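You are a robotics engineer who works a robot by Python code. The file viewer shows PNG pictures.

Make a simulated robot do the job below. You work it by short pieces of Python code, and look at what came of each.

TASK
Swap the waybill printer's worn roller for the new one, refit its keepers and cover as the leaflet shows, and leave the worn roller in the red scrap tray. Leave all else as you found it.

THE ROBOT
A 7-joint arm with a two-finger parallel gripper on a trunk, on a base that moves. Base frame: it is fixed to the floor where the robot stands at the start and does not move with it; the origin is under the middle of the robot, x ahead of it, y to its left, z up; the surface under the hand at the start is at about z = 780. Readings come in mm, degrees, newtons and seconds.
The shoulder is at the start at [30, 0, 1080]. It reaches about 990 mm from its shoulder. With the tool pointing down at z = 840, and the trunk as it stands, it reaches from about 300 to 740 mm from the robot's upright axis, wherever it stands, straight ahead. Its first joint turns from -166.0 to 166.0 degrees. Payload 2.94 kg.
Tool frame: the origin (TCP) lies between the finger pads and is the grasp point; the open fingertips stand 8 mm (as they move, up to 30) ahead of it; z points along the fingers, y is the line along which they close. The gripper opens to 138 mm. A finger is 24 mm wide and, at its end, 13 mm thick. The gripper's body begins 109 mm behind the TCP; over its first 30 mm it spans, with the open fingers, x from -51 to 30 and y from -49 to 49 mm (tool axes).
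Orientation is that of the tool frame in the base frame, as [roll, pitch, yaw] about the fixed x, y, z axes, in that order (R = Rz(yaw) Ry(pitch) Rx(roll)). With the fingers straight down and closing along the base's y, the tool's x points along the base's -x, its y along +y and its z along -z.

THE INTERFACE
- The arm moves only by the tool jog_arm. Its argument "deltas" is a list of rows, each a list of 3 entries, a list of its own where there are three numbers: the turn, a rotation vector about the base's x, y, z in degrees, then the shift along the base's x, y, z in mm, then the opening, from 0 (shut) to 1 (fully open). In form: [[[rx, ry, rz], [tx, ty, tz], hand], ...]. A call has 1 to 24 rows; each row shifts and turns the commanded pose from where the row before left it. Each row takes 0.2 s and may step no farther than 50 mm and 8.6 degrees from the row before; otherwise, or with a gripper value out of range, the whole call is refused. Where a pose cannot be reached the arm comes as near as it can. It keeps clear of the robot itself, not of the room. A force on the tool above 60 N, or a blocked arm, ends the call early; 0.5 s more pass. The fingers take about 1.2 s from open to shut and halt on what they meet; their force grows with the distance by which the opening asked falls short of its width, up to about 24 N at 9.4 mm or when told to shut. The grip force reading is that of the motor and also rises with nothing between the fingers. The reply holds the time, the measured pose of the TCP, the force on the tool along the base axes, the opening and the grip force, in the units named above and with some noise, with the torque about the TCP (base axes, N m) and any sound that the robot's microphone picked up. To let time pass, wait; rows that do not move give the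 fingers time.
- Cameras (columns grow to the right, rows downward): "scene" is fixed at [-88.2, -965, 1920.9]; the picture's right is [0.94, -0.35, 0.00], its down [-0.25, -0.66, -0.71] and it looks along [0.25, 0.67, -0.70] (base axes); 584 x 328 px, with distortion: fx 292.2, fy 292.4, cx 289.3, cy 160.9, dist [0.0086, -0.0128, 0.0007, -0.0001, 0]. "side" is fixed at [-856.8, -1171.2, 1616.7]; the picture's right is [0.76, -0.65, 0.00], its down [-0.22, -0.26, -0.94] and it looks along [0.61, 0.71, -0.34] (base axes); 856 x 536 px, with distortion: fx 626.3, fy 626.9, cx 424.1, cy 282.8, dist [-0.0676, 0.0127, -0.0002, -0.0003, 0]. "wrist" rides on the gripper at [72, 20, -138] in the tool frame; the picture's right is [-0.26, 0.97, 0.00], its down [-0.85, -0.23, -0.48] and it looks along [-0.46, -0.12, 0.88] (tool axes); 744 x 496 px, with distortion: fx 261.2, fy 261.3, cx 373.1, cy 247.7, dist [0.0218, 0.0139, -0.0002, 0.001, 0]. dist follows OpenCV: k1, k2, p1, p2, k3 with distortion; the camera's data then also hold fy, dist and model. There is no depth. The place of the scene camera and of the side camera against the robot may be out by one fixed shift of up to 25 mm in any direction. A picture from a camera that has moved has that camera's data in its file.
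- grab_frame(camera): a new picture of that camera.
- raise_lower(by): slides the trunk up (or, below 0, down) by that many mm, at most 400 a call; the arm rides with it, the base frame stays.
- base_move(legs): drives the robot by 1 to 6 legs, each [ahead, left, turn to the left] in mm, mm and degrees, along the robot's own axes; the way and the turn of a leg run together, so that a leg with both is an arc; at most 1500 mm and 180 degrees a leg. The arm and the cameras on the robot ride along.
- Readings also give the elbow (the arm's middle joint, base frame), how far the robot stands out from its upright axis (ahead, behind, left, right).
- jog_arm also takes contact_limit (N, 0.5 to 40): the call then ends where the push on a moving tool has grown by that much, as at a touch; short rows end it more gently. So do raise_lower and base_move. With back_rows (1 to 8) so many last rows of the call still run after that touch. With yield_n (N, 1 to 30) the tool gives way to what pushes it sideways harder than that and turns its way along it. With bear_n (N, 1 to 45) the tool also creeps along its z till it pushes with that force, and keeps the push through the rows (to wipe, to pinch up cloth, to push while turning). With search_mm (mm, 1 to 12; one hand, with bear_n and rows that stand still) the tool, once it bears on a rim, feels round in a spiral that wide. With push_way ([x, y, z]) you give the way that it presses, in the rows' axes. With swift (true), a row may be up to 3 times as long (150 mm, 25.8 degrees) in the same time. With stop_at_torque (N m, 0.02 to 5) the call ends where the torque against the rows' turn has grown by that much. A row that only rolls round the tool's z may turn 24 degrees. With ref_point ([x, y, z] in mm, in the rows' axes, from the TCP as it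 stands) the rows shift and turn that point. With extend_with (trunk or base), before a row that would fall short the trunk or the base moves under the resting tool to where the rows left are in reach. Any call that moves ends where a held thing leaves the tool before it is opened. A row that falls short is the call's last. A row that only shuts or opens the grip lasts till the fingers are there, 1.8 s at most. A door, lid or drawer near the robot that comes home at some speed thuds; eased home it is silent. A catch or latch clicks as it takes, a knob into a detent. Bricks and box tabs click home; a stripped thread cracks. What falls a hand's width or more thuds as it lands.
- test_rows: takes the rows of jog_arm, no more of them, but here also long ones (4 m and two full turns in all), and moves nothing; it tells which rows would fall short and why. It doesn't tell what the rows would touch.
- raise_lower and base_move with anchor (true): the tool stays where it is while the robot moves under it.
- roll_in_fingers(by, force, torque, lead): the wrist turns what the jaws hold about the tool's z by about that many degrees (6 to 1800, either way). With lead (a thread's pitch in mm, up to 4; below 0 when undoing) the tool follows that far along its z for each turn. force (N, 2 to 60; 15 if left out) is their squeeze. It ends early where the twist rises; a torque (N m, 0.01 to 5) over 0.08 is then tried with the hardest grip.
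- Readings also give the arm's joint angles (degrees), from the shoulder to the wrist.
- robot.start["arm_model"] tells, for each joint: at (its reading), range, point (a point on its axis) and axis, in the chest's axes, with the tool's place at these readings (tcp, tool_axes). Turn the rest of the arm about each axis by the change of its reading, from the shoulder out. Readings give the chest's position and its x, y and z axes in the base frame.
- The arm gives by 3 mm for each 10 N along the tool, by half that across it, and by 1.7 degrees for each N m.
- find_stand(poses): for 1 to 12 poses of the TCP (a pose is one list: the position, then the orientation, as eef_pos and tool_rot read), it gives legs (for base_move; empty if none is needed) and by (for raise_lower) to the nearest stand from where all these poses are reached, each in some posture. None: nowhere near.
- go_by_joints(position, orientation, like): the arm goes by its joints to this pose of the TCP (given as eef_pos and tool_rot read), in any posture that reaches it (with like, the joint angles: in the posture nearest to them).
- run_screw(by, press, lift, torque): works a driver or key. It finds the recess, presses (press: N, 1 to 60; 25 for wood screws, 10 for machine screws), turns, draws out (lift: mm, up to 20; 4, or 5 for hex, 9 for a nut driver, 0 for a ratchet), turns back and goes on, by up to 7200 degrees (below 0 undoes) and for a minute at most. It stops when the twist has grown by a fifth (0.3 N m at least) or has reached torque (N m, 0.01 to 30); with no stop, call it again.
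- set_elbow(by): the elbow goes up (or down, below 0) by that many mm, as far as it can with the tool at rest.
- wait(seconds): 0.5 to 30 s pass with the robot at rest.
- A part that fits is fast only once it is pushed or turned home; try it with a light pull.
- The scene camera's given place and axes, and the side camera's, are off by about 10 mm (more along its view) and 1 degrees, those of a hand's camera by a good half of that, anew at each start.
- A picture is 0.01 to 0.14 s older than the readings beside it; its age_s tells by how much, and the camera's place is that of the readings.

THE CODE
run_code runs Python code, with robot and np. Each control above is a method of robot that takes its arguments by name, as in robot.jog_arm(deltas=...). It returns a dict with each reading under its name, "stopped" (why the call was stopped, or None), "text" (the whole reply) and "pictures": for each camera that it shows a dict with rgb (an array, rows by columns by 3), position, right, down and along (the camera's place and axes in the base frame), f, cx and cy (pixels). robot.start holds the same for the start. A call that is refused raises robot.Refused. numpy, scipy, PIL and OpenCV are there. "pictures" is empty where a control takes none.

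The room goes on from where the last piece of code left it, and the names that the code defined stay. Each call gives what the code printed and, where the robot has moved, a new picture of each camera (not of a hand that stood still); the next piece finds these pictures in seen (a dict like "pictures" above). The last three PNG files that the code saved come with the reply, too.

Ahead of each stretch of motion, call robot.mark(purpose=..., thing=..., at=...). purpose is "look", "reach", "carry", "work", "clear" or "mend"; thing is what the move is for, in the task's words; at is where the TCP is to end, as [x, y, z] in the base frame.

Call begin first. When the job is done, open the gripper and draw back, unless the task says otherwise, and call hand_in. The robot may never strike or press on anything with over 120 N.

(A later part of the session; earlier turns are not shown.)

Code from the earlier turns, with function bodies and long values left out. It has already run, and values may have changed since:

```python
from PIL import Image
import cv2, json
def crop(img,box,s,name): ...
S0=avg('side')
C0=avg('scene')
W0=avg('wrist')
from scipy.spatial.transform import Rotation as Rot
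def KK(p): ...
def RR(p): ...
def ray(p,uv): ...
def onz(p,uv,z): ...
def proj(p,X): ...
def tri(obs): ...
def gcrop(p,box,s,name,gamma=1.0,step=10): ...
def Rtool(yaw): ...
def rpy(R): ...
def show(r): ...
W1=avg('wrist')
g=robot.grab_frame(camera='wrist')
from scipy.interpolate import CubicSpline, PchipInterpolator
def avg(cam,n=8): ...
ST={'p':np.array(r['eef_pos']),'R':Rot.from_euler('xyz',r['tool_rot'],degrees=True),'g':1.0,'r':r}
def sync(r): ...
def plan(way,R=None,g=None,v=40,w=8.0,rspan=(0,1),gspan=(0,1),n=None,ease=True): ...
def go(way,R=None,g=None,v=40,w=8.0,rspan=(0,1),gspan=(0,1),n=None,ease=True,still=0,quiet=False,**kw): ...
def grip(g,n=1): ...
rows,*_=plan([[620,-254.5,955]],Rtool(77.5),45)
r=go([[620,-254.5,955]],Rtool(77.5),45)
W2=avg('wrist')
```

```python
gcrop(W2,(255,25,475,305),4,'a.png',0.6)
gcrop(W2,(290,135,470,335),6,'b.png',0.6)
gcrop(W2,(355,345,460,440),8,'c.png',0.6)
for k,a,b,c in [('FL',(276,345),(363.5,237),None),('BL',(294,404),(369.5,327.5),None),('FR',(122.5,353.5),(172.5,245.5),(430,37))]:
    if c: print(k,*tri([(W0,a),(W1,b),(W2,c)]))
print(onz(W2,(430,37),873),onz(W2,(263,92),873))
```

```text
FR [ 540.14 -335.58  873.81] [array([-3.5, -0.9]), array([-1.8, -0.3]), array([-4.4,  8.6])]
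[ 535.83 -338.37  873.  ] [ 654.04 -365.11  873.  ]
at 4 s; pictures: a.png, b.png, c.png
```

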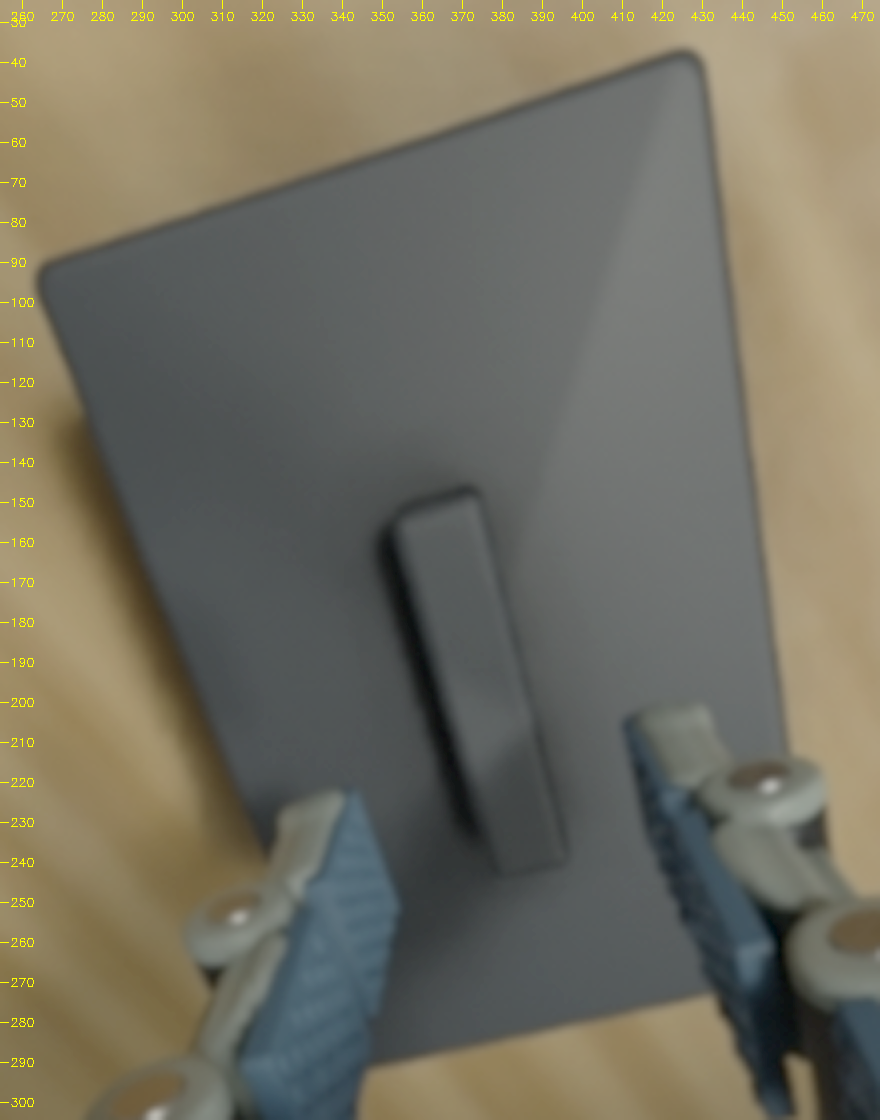

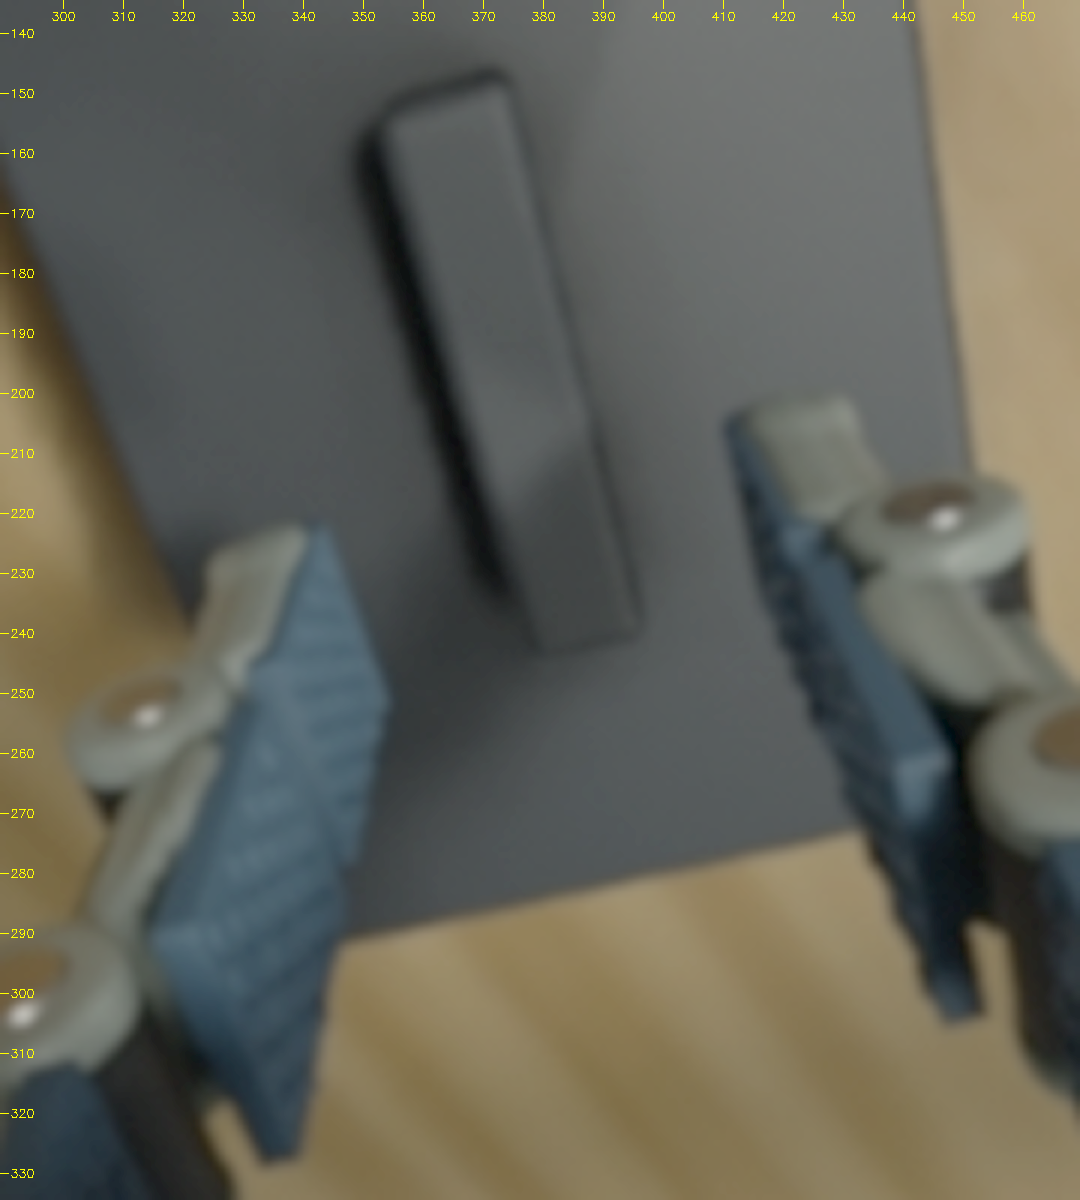

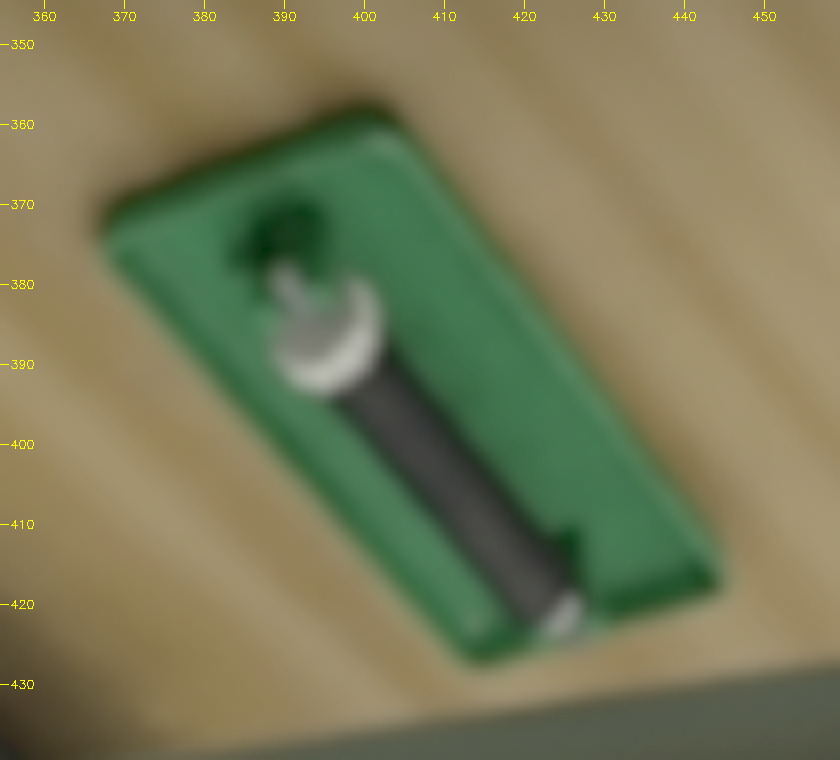

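```python
def multi(items,name,s=8,gamma=0.7,cols=3,half=25):
    tiles=[]
    for p,(u,v) in items:
        img=p['rgb']; x0=int(u)-half; y0=int(v)-half
        pad=cv2.copyMakeBorder(img,60,60,60,60,cv2.BORDER_CONSTANT)
        im=cv2.resize(np.ascontiguousarray(pad[y0+60:y0+60+2*half,x0+60:x0+60+2*half]),None,fx=s,fy=s,interpolation=cv2.INTER_CUBIC)
        im=(255*(im/255.)**gamma).astype(np.uint8)
        for x in range((x0//10+1)*10,x0+2*half,10):
            X=int((x-x0+.5)*s); cv2.line(im,(X,0),(X,8),(255,255,0),1); cv2.putText(im,str(x),(X-12,20),0,0.4,(255,255,0),1)
        for y in range((y0//10+1)*10,y0+2*half,10):
            Y=int((y-y0+.5)*s); cv2.line(im,(0,Y),(8,Y),(255,255,0),1); cv2.putText(im,str(y),(10,Y+4),0,0.4,(255,255,0),1)
        cv2.drawMarker(im,(int((u-x0+.5)*s),int((v-y0+.5)*s)),(255,0,0),cv2.MARKER_CROSS,12,1)
        tiles.append(im)
    while len(tiles)%cols: tiles.append(np.zeros_like(tiles[0]))
    Image.fromarray(np.vstack([np.hstack(tiles[i:i+cols]) for i in range(0,len(tiles),cols)])).save(name)
multi([(W1,(267.5,254.5)),(W1,(283,283.5)),(W1,(500,195)),(W1,(501,230)),(W0,(636.5,43)),(W2,(637,382))],'a.png')
multi([(W2,(430,36.5)),(W2,(263,91.5)),(W1,(172.5,245)),(W1,(363.5,237)),(W1,(370,327.5)),(W0,(122.5,353))],'b.png')
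multi([(W2,(343,222)),(W2,(354.5,251)),(W2,(410.5,204.5)),(W1,(547,288)),(W1,(690,229)),(W1,(527,304))],'c.png')
```

```text
at 4 s; pictures: a.png, b.png, c.png
```

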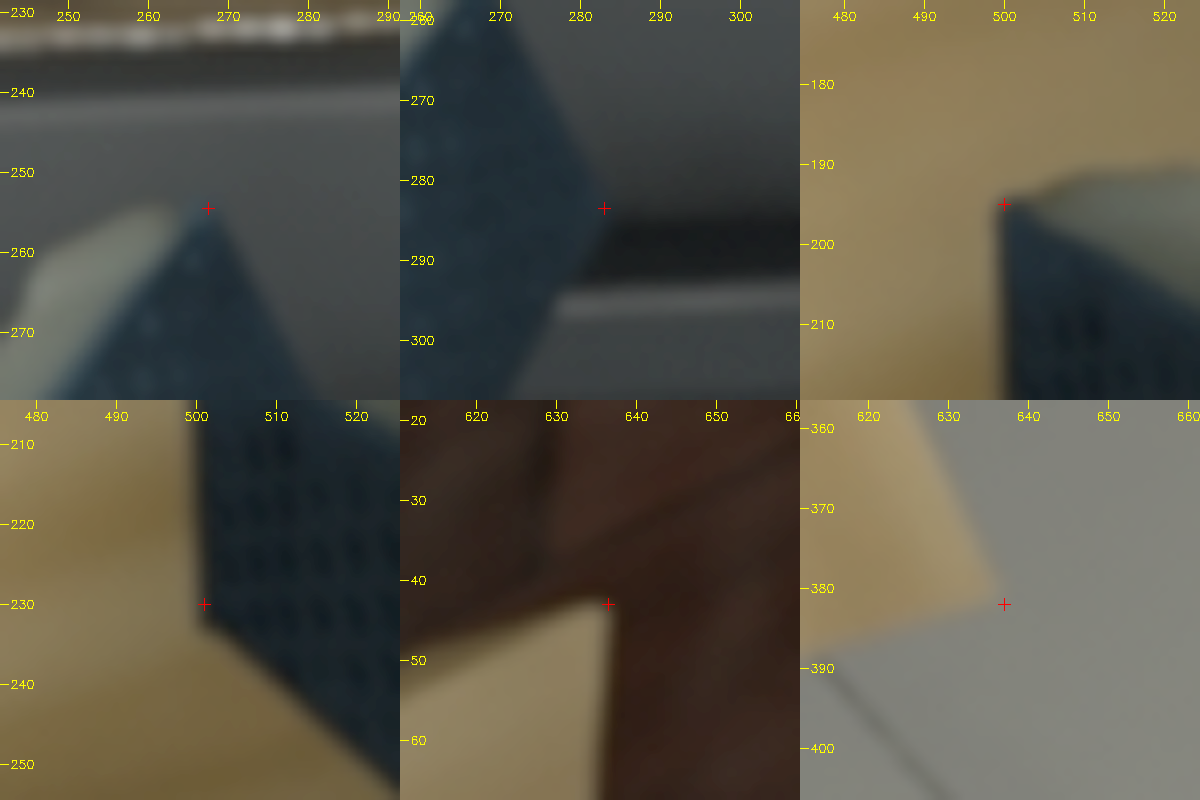

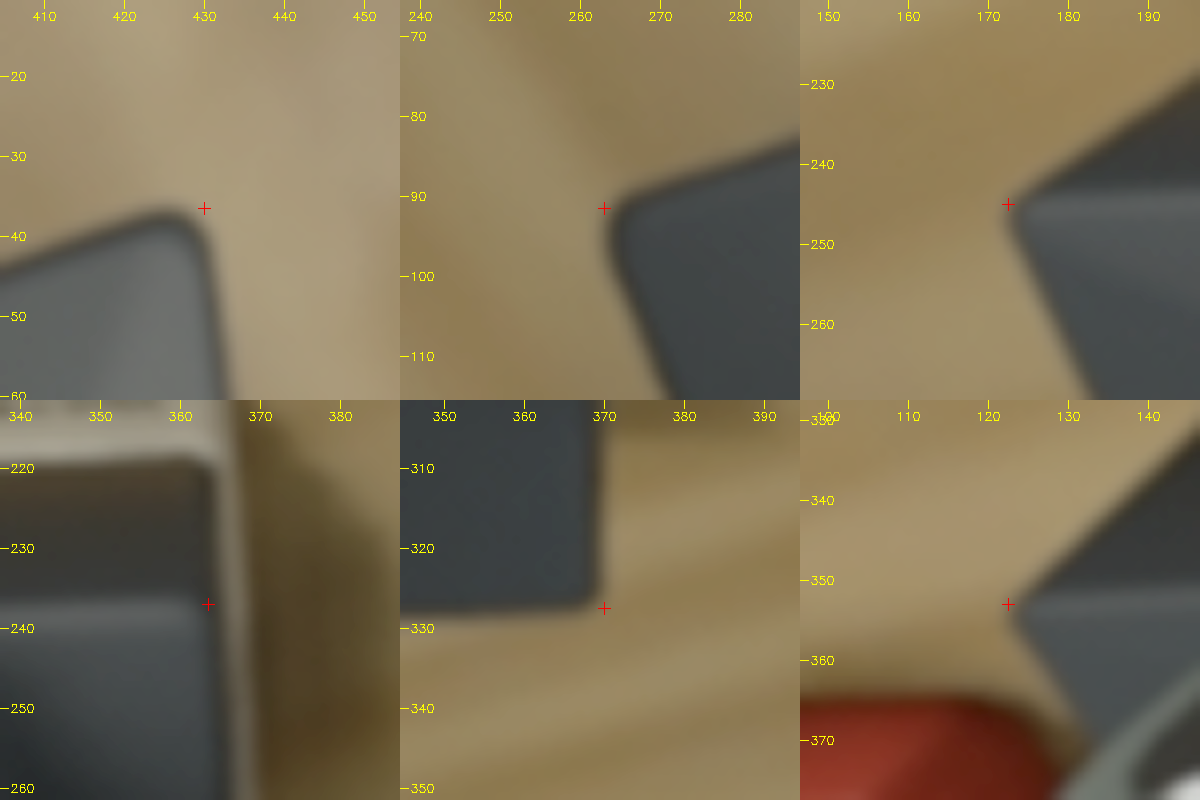

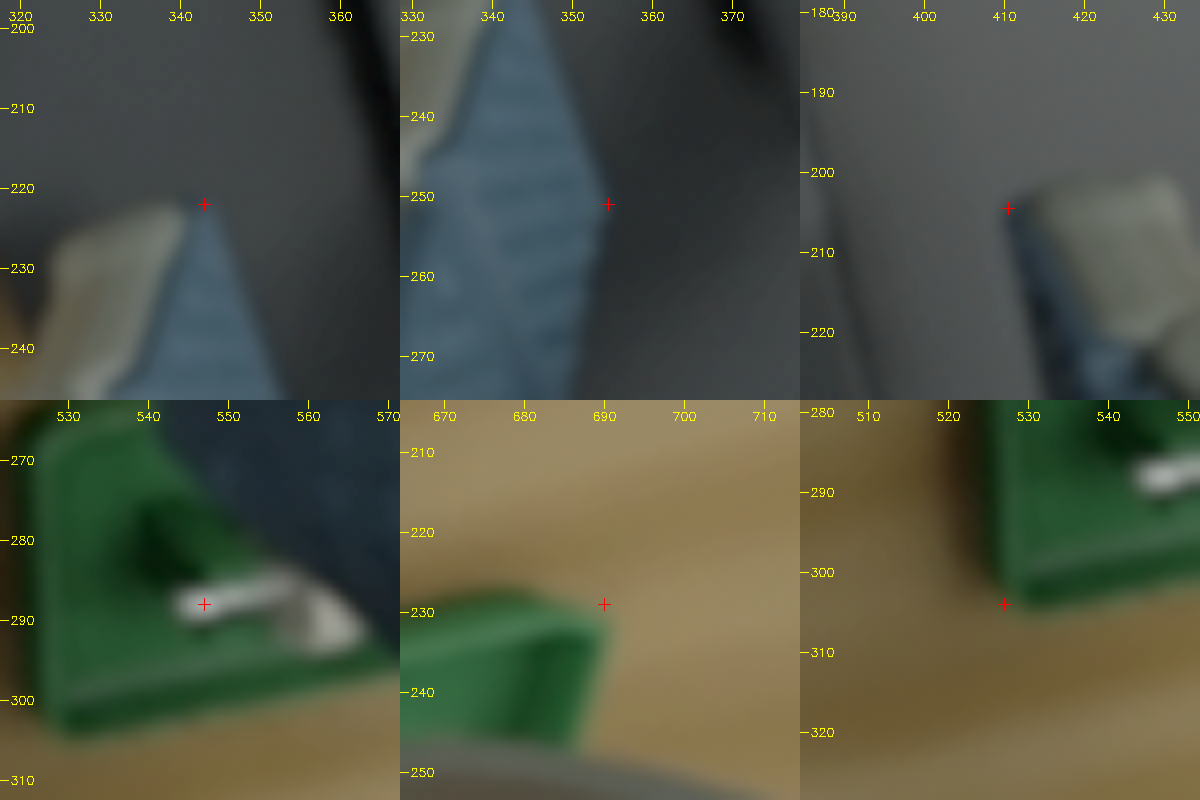

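```python
from scipy.optimize import least_squares
Wst=robot.start['pictures']['wrist']
# nominal mount in the tool frame
Rs=Rot.from_euler('xyz',robot.start['tool_rot'],degrees=True).as_matrix()
MT={**{k:Wst[k] for k in ['f','fy','cx','cy','dist']},'position':Rs.T@(Wst['position']-np.array(robot.start['eef_pos'])),'right':Rs.T@Wst['right'],'down':Rs.T@Wst['down'],'along':Rs.T@Wst['along']}
print(MT)
MT['position']=np.array([72,20,-138.])*0.5+0.5*MT['position']
def corr(p,c,e=None):
    q=dict(p); R=RR(p); q['position']=np.array(p['position'])+R.T@c[:3]
    Rn=Rot.from_rotvec(c[3:6],degrees=True).as_matrix()@R
    if e is not None:
        q['position']=q['position']+e[:3]; Rn=Rot.from_rotvec(e[3:6],degrees=True).as_matrix()@Rn
    q['right'],q['down'],q['along']=Rn; return q
def P2(c,yaw,a,b,z):
    t=np.radians(yaw); return np.array([c[0]+a*np.cos(t)-b*np.sin(t),c[1]+a*np.sin(t)+b*np.cos(t),z])
def res(x,verbose=False):
    c=x[:6]; cx,cy,yaw,Wd,L,z,hw,hl,hz=x[6:15]; tc=x[15:18]; ax=x[18:21]; z45,fw,z138=x[21:24]; E=x[24:].reshape(-1,6)
    V=[corr(p,c,e) for p,e in zip([W0,W1,W2],E)]; M=corr(MT,c)
    f=lambda a,b,zz:P2((cx,cy),yaw,a,b,zz)
    ob=[(V[0],f(-Wd/2,L/2,z),(276.5,344.8)),(V[0],f(Wd/2,L/2,z),(294,404)),(V[0],f(-Wd/2,-L/2,z),(122,352.7)),
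    (V[1],f(-Wd/2,L/2,z),(363.8,236.5)),(V[1],f(Wd/2,L/2,z),(369.6,327.5)),(V[1],f(-Wd/2,-L/2,z),(171.8,244.6)),
    (V[2],f(-Wd/2,-L/2,z),(430,35.5)),(V[2],f(Wd/2,-L/2,z),(262,91.3)),
    (V[0],f(-hw/2,hl/2,hz),(237.5,388)),(V[0],f(hw/2,hl/2,hz),(240.5,395.5)),(V[1],f(-hw/2,hl/2,hz),(312,293.5)),(V[1],f(hw/2,hl/2,hz),(314,305.5)),
    (V[2],f(-hw/2,hl/2,hz),(397,240)),(V[2],f(hw/2,hl/2,hz),(379.3,244)),(V[2],f(-hw/2,-hl/2,hz),(374,146.5)),(V[2],f(hw/2,-hl/2,hz),(352,153)),
    (V[0],tc,(637,42)),(V[2],tc,(637,382)),(V[0],ax,(449,360.7)),(V[1],ax,(543.5,288.3)),(V[2],ax,(389.5,378.5)),
    (M,[fw,-69,z138],(267.8,254)),(M,[-fw,-69,z138],(283.3,283.5)),(M,[fw,69,z138],(499.3,194.5)),(M,[-fw,69,z138],(500.3,232.7)),
    (M,[fw,-22.5,z45],(344,221.5)),(M,[-fw,-22.5,z45],(354.5,251)),(M,[fw,22.5,z45],(409.8,204))]
    r=np.array([proj(p,X)[0]-uv for p,X,uv in ob])
    if verbose: print(r.T)
    return np.r_[r.ravel()/0.6,c[:3]/5,c[3:]/0.6,(E[:,:3]/0.5).ravel(),(E[:,3:]/0.1).ravel(),(z138-8)/1.5,(fw-12)/1]
x0=np.r_[np.zeros(6),620,-254,-12.5,122,186,872,16,70,890,380,285,780,750,60,812,29,12,8,np.zeros(18)]
s=least_squares(res,x0); res(s.x,True); print(s.x[:24]); print(np.sqrt(np.diag(np.linalg.inv(s.jac.T@s.jac)))[:24]); print(s.x[24:].reshape(-1,6))
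CAL=s.x[:6]; print(corr(MT,CAL)['position'])
```

```text
{'f': 261.2, 'fy': 261.3, 'cx': 373.1, 'cy': 247.7, 'dist': array([ 0.02,  0.01, -0.  ,  0.  ,  0.  ]), 'position': array([  71.36,   18.7 , -138.72]), 'right': array([-0.26,  0.97, -0.  ]), 'down': array([-0.85, -0.23, -0.47]), 'along': array([-0.46, -0.12,  0.88])}
[[-0.29  0.18 -0.34 -0.8  -0.19  0.28 -0.2   0.3  -0.15  0.37  0.31  0.7  -0.12 -0.48 -0.14  0.62  0.05  0.07  0.17 -0.21  0.15 -0.02  0.57 -0.28
   0.47 -0.53 -0.56  0.08]
 [-0.23  0.05 -0.08  0.03  0.22 -0.13 -0.44 -0.25 -0.17  0.3  -0.15  0.23 -0.07  0.19  0.53  0.09  0.06 -0.13 -0.13  0.18  0.09 -0.27  0.22  0.41
  -0.24 -0.16 -0.07  0.  ]]
[  -5.22   -0.87    6.36   -0.13    0.03   -0.25  620.31 -261.82  -12.77  121.93  187.89  866.12   16.27   78.64  884.72  382.67  281.7   776.11
  756.54   52.55  800.1    29.27   11.67    7.45]
[0.57 0.84 1.32 0.16 0.17 0.12 0.61 0.55 0.17 0.62 0.71 1.73 0.43 0.48 1.7  1.16 2.87 3.85 1.62 1.24 2.48 1.6  0.16 1.44]
[[-0.17 -0.01  0.1  -0.01  0.04 -0.01]
 [ 0.33  0.03 -0.16  0.04 -0.03 -0.01]
 [-0.16 -0.01  0.06 -0.02 -0.03  0.01]]
[  70.87   13.73 -132.34]
at 4 s; pictures: none, as the robot has not moved
```

```python
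MT['position']=np.array([72,19.6,-138.])
s=least_squares(res,s.x); print(s.x[:24]); CAL=s.x[:6]
def tcp_of(p):
    Rt=RR(p).T@RR(MT)   # tool axes in base
    return np.array(p['position'])-Rt@MT['position'],Rot.from_matrix(Rt)
for w in (W0,W1,W2): a,b=tcp_of(w); print(a,b.as_euler('xyz',degrees=True))
ST['p']=tcp_of(W2)[0]
r=go([[620.3,-261.8,925],[620.3,-261.8,901]],Rtool(77.25),32,v=20)
W3=avg('wrist'); print(tcp_of(W3)[0])
r=grip(0)
W4=avg('wrist'); print(tcp_of(W4)[0])
```

```text
[  -5.44   -0.39    6.24   -0.13    0.01   -0.24  620.52 -261.71  -12.75  121.78  187.61  866.73   16.25   78.51  885.33  382.95  281.13  776.89
  756.52   52.37  800.8    29.29   11.67    7.48]
[432.94  14.7  965.93] [-180.     0.1 -180. ]
[ 546.77 -132.35  966.32] [ 179.95    0.03 -179.98]
[ 621.67 -255.09  956.87] [-179.85    0.01 -102.32]
4 rows; aim [ 620.3 -261.8  901. ]
{'t': 5.2, 'eef_pos': [618.8, -259.8, 899.5], 'tool_rot': [179.9, 0.0, -102.7], 'wrist_force': [-0.6, -0.4, 0.1], 'moment': [-0.01, 0.01, 0.01], 'opening': 31.5, 'grip_force': 0.0, 'stopped': None}
["joints allow a turn about the tool's z of: [310.0, -130.0]"]
[ 619.75 -259.32  900.14]
{'t': 6.0, 'eef_pos': [619.0, -259.8, 899.7], 'tool_rot': [179.9, 0.0, -102.7], 'wrist_force': [0.6, -0.7, -0.9], 'moment': [-0.02, -0.03, -0.02], 'opening': 17.9, 'grip_force': 24.3, 'stopped': None}
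[ 619.91 -259.45  900.34]
at 6 s; pictures: scene, wrist, side
```

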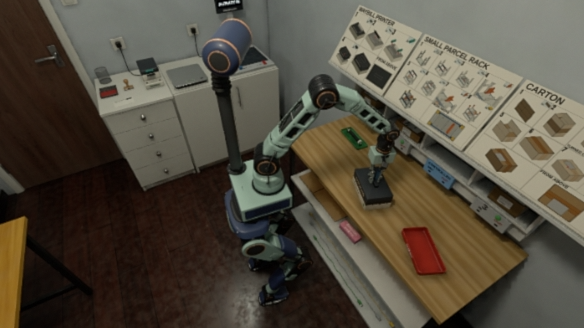

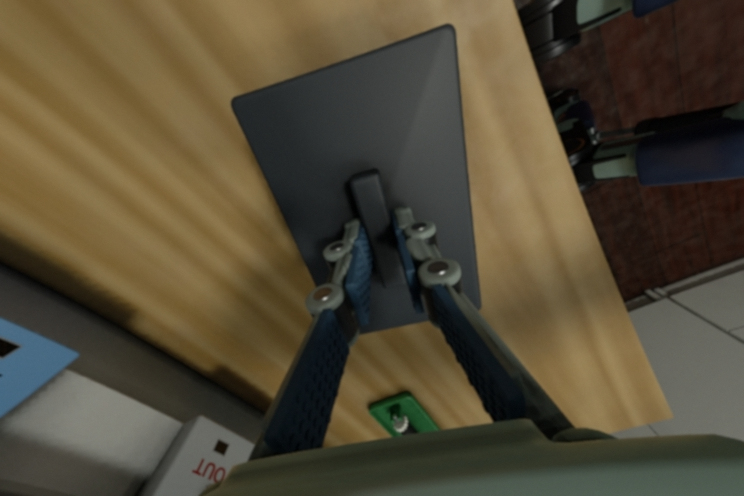

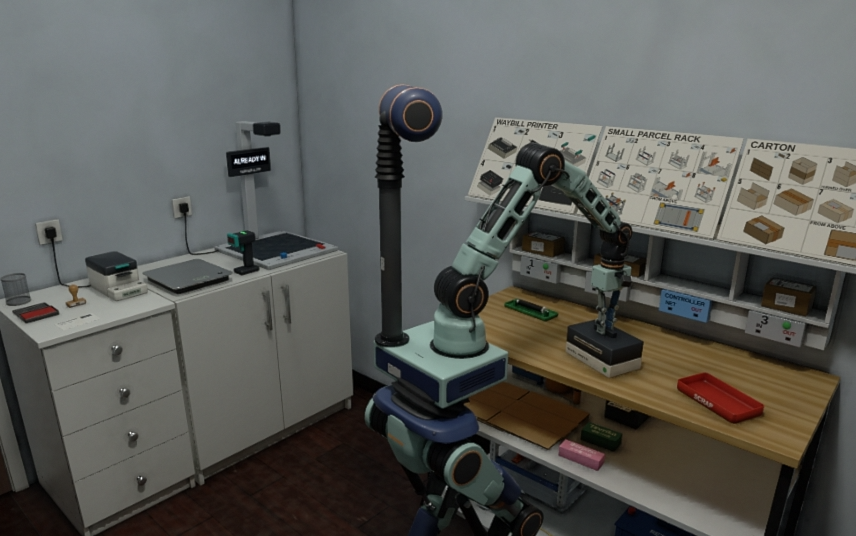

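```python
COVER_GRASP=(ST['p'].copy(),ST['R'],tcp_of(W4))
robot.mark(purpose='carry',thing="printer's cover",at=[565,20,856])
p=ST['p']
r=go([p+[0,0,20]],v=5,contact_limit=18)
W5=avg('wrist'); S5=avg('side')
gcrop(S5,(550,280,670,390),8,'a.png',0.7)
```

```text
5 rows; aim [ 620.3 -261.8  921. ]
{'t': 7.4, 'eef_pos': [620.7, -259.0, 921.1], 'tool_rot': [179.9, 0.0, -102.7], 'wrist_force': [0.1, -0.3, -2.1], 'moment': [-0.02, -0.03, -0.02], 'opening': 17.9, 'grip_force': 24.2, 'stopped': None}
["joints allow a turn about the tool's z of: [310.0, -130.0]"]
at 7 s; pictures: scene, wrist, side, a.png
```

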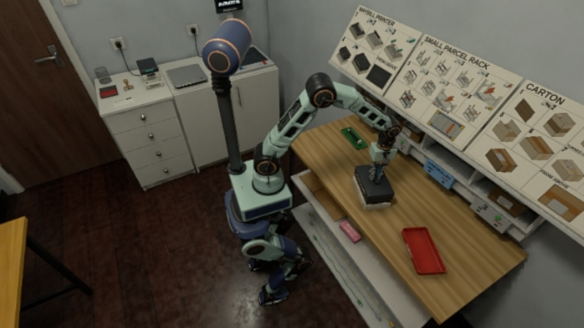

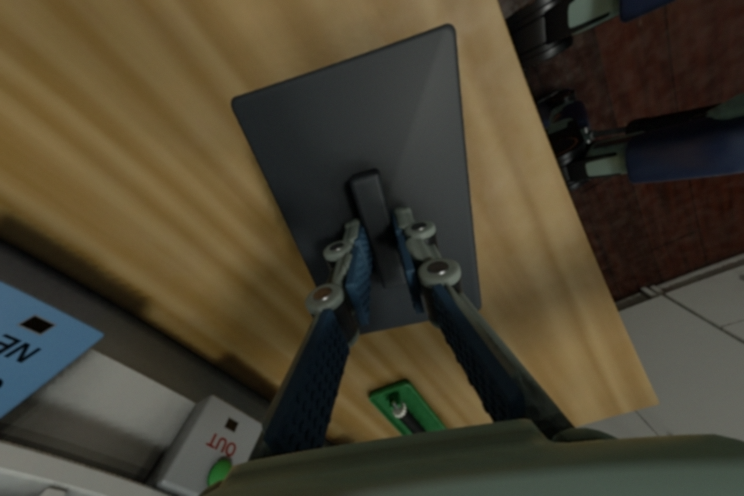

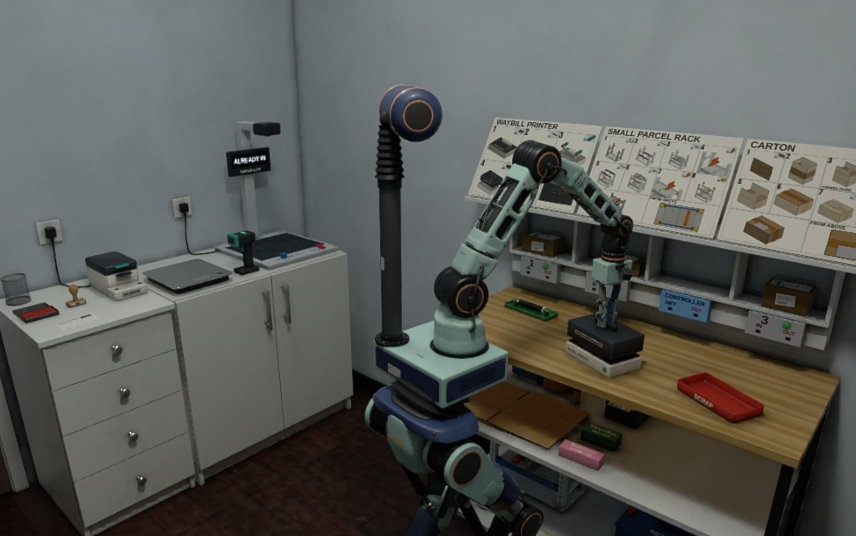

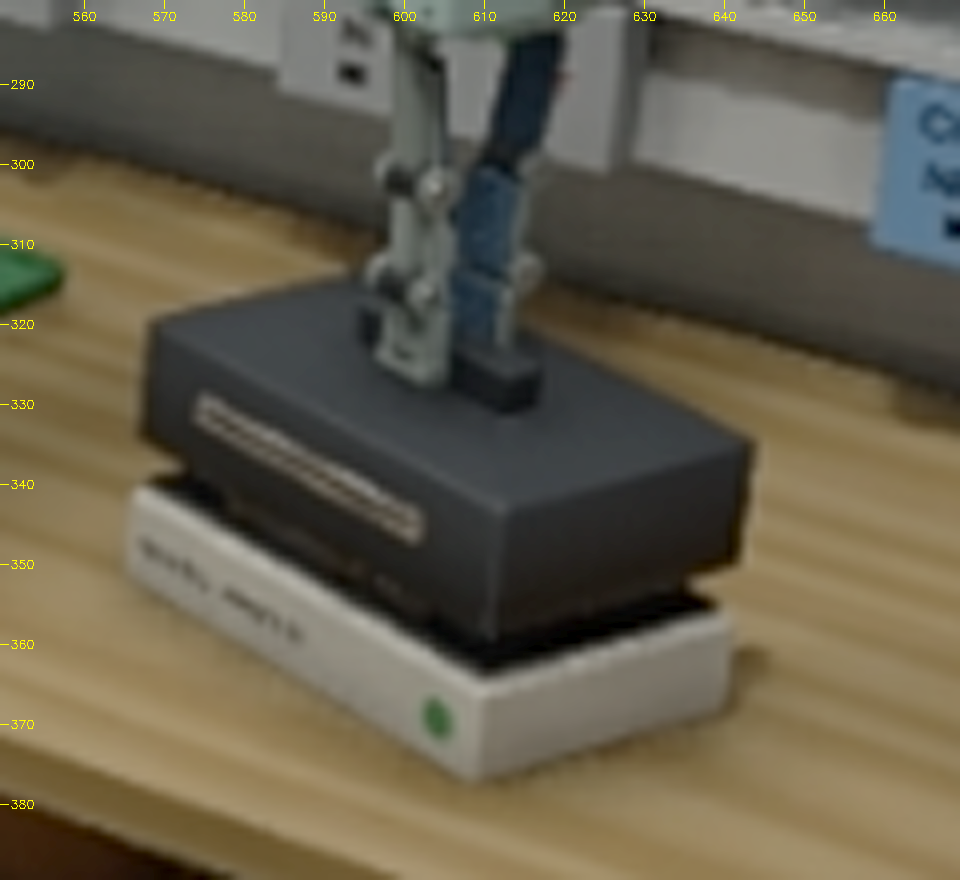

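```python
r=go([[620.3,-260,955],[612,-225,972],[580,-60,950],[570,-12,905],[570,-10,872]],v=45)
W6=avg('wrist')
r=go([[570,-10,852]],v=3,ease=False,contact_limit=4)
print(r['text'])
W7=avg('wrist');print(tcp_of(W7)[0])
S7=avg('side'); C7=avg('scene')
gcrop(S7,(550,300,670,390),9,'a.png',0.6)
gcrop(C7,(340,160,405,220),14,'b.png',0.6)
gcrop(W6,(150,0,450,150),4,'c.png',0.6)
```

```text
10 rows; aim [570. -10. 872.]
{'t': 9.9, 'eef_pos': [569.1, -6.5, 870.9], 'tool_rot': [179.9, 0.0, -102.7], 'wrist_force': [0.0, -0.5, -1.9], 'moment': [0.01, -0.01, 0.01], 'opening': 17.9, 'grip_force': 23.7, 'stopped': None}
["joints allow a turn about the tool's z of: [280.0, -160.0]"]
7 rows; aim [570. -10. 852.]
{'t': 11.6, 'eef_pos': [569.0, -8.2, 859.8], 'tool_rot': [179.9, 0.0, -102.7], 'wrist_force': [0.1, -0.4, -0.2], 'moment': [0.08, 0.01, 0.03], 'opening': 17.9, 'grip_force': 23.3, 'stopped': "stopped in row 6: the force on the tool changed by as much as was asked; the commanded pose now lies on the row's line, as far along as the tool got"}
["joints allow a turn about the tool's z of: [280.0, -160.0]", "stopped in row 6: the force on the tool changed by as much as was asked; the commanded pose now lies on the row's line, as far along as the tool got"]
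t: 11.6
eef_pos: [569.0, -8.2, 859.8]
tool_rot: [179.9, 0.0, -102.7]
wrist_force: [0.1, -0.4, -0.2]
moment: [0.08, 0.01, 0.03]
opening: 17.9
grip_force: 23.3
joint angles: [-6.9, 28.5, 13.4, 112.9, -10.0, 39.7, -50.8]
elbow: [342.1, -110.5, 1378.3]
joints allow a turn about the tool's z of: [280.0, -160.0]
trunk travel left (down, up): [-300.0, 154.0]
robot x, y, heading: [115.3, -149.0, -0.1]
stands out: [507.0, 283.0, 283.0, 283.0]
chest position: [114.8, -146.0, 1080.4]
chest axes: [[1.0, 0.0017, 0.0], [-0.0017, 1.0, 0.0], [0.0, 0.0, 1.0]]
stopped in row 6: the force on the tool changed by as much as was asked; the commanded pose now lies on the row's line, as far along as the tool got
[568.59  -8.74 861.59]
at 12 s; pictures: scene, wrist, side, a.png, b.png, c.png
```

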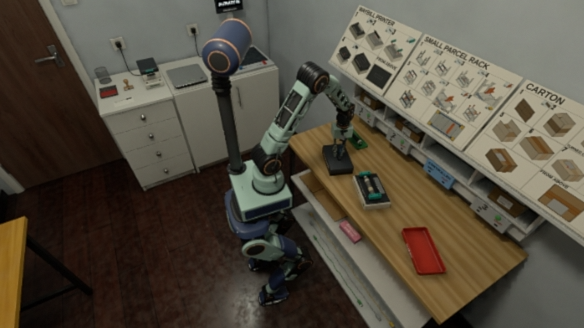

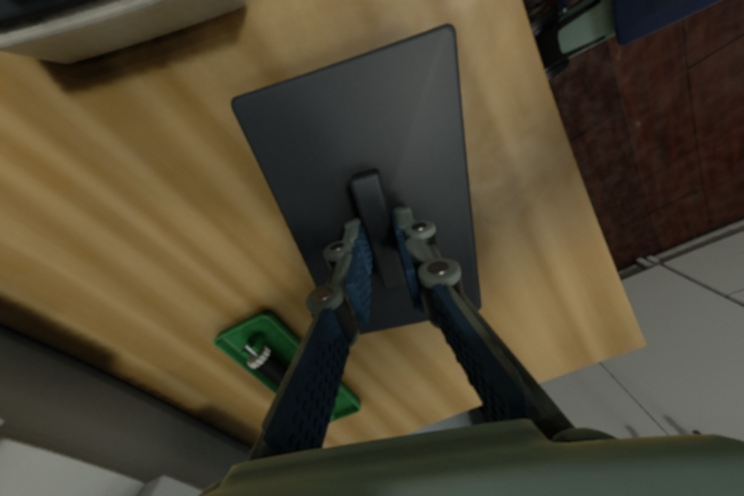

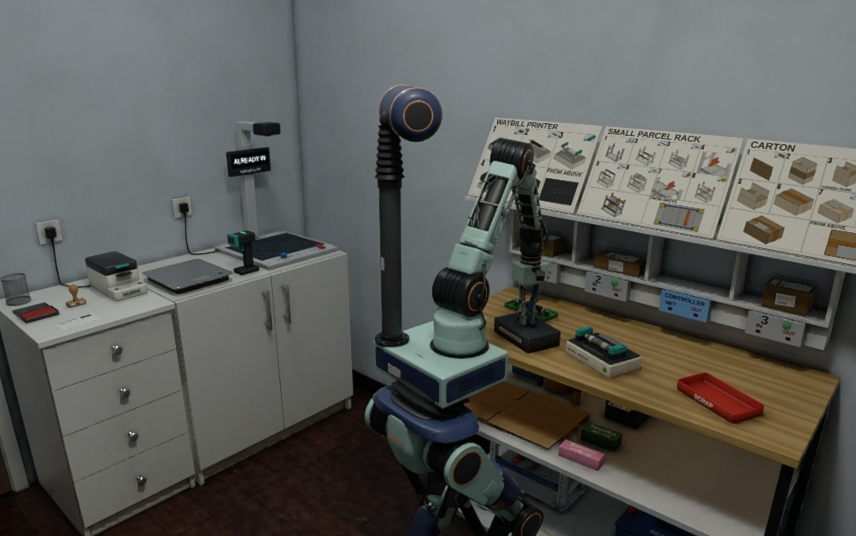

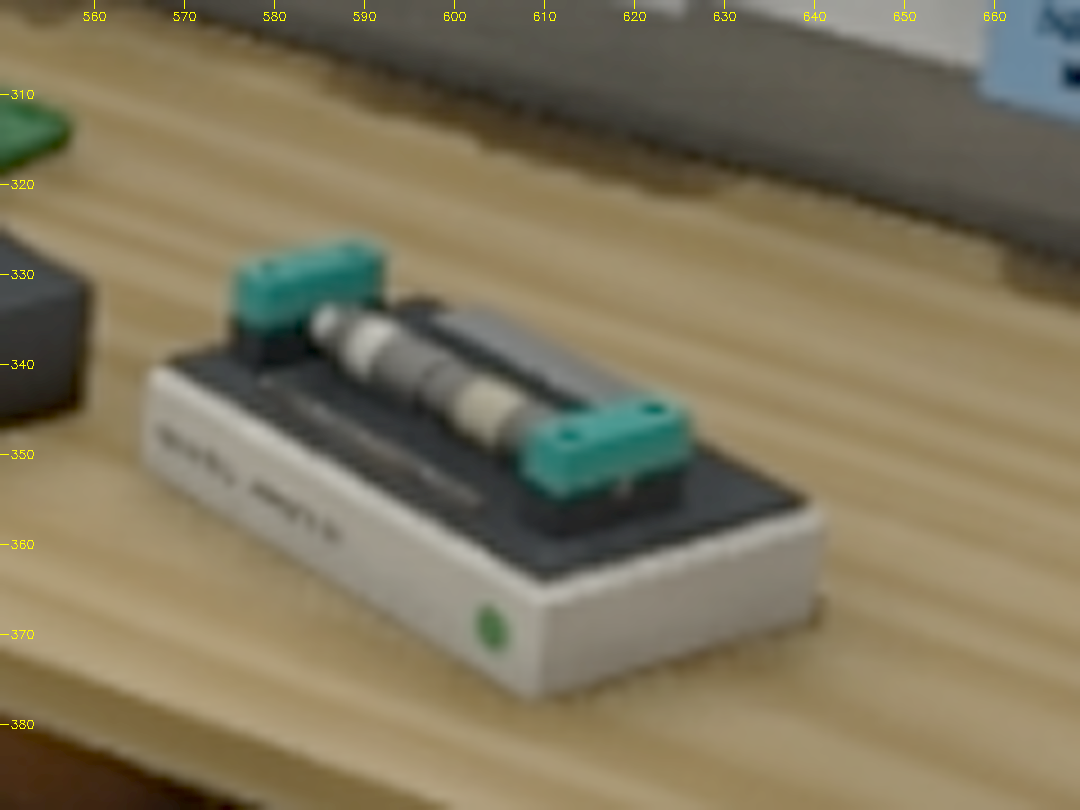

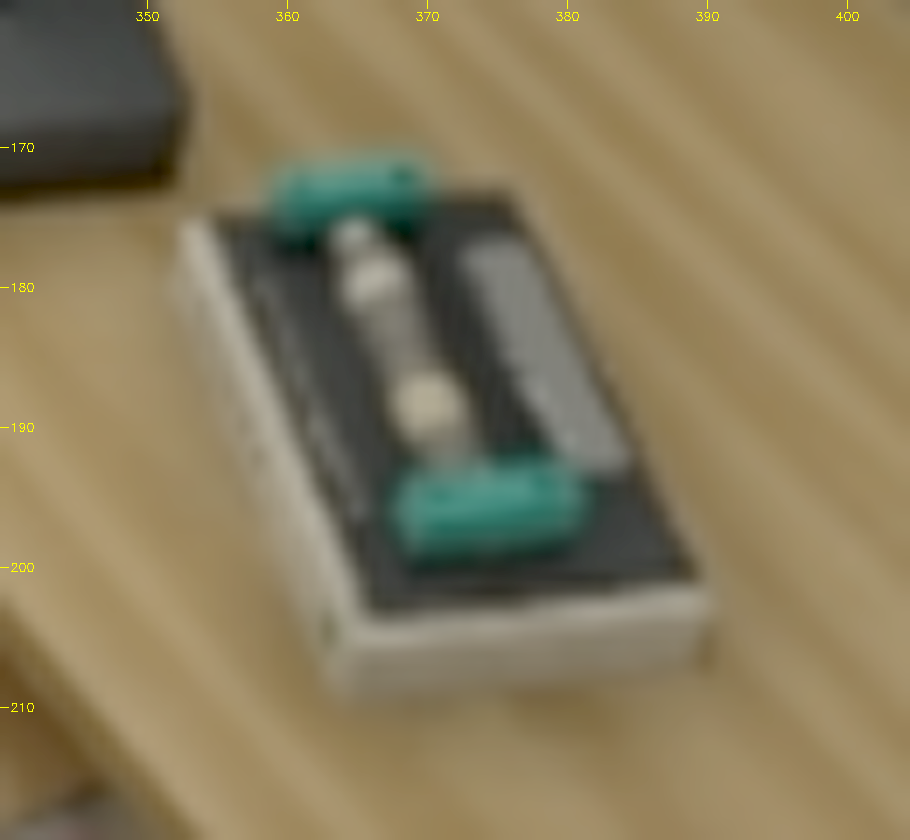

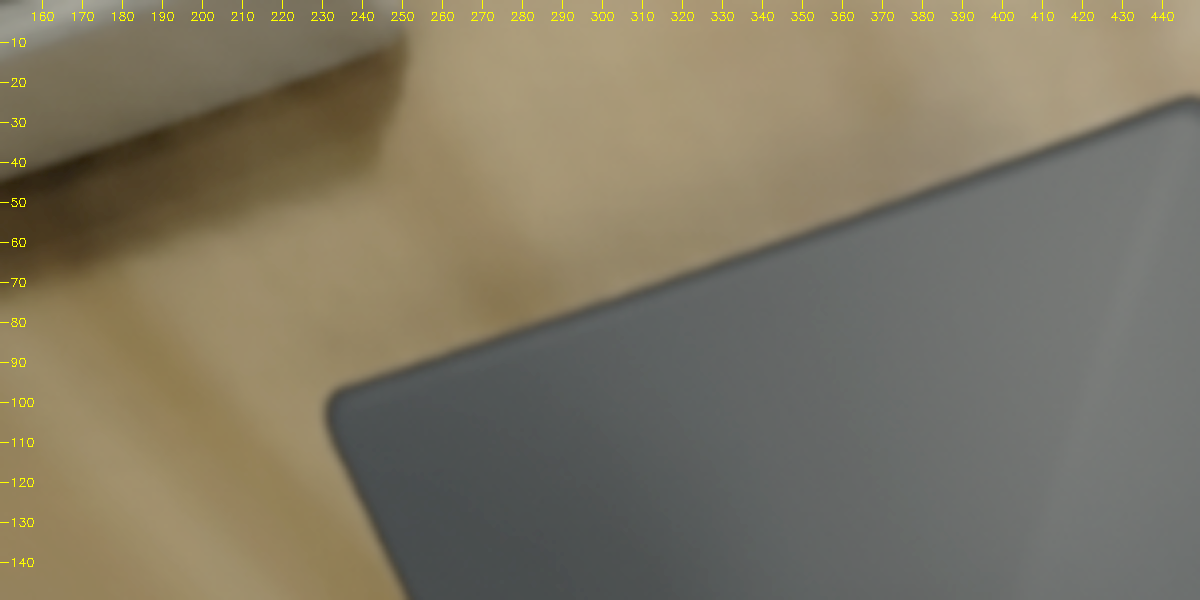

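```python
COVER_DOWN=(ST['p'].copy(),tcp_of(W7))
PC=np.array([620.5,-261.7]); PY=-12.75
def PF(a,b,z): return P2(PC,PY,a,b,z)
def toPF(X):
    t=np.radians(PY); d=np.array(X[:2])-PC; return np.array([d[0]*np.cos(t)+d[1]*np.sin(t),-d[0]*np.sin(t)+d[1]*np.cos(t),X[2]])
# bias of the fixed cameras at the cover's known corners
known=[PF(-61,94,866.7),PF(61,94,866.7),PF(61,-94,866.7),PF(-61,-94,866.7)]
bS=np.mean([np.array(u)-proj(S0,X)[0] for X,u in zip(known,[(567.75,326.25),(598.25,318.75),(642.75,341),(611.5,350)])],0)
bC=np.mean([np.array(u)-proj(C0,X)[0] for X,u in zip(known,[(354.8,168.7),(378.3,166.3),(392.7,195.7),(366.2,199.2)])],0)
print(bS,bC)
for k,a,b in [('L hole back',(588.3,327.3),(368.3,172)),('L hole front',(579.3,329.5),(361,172.8)),('R hole back',(622.2,345),(378,193.7)),('R hole front',(612.8,347.8),(370.7,194.5))]:
    X,e=tri([(S7,np.array(a)-bS),(C7,np.array(b)-bC)]); print(k,toPF(X),e, toPF(onz(S7,np.array(a)-bS,856)))
```

```text
[-0.25 -0.36] [-3.85 -2.51]
L hole back [  5.4   72.65 856.56] [array([0.2, 0.1]), array([-0.1, -0.1])] [  6.35  74.36 856.  ]
L hole front [-32.86  70.21 858.63] [array([0., 0.]), array([-0., -0.])] [-28.66  74.81 856.  ]
R hole back [  4.03 -66.92 857.4 ] [array([-0.5, -0.2]), array([0.2, 0.2])] [  6.39 -66.65 856.  ]
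R hole front [-30.2  -65.54 855.88] [array([-0.4, -0.2]), array([0.2, 0.2])] [-30.33 -67.4  856.  ]
at 12 s; pictures: none, as the robot has not moved
```

```python
RT=Rtool(77.25); ST['R']=RT
robot.mark(purpose='clear',thing="printer's cover",at=[570,-12,895])
r=grip(36)
W8=avg('wrist')
robot.mark(purpose='reach',thing="left keeper",at=PF(-12,71,872).tolist())
r=go([[569.5,-12,893],[590,-90,925],PF(-12,70,918)],RT,85,v=45,gspan=(0.25,1))
W9=avg('wrist');print(toPF(tcp_of(W9)[0]))
gcrop(W9,(230,0,490,300),4,'a.png',0.6)
```

```text
{'t': 12.1, 'eef_pos': [569.0, -8.2, 859.7], 'tool_rot': [179.9, 0.0, -102.7], 'wrist_force': [0.1, -0.3, -0.6], 'moment': [-0.02, 0.01, 0.0], 'opening': 36.6, 'grip_force': 0.1, 'stopped': None}
7 rows; aim [ 624.24 -190.78  918.  ]
{'t': 14.3, 'eef_pos': [624.6, -190.1, 917.7], 'tool_rot': [179.7, -0.1, -102.6], 'wrist_force': [-0.4, 0.5, -0.4], 'moment': [0.02, 0.04, -0.01], 'opening': 84.4, 'grip_force': 0.0, 'stopped': None}
["joints allow a turn about the tool's z of: [300.0, -140.0]"]
[-10.74  68.7  918.03]
at 14 s; pictures: scene, wrist, side, a.png
```

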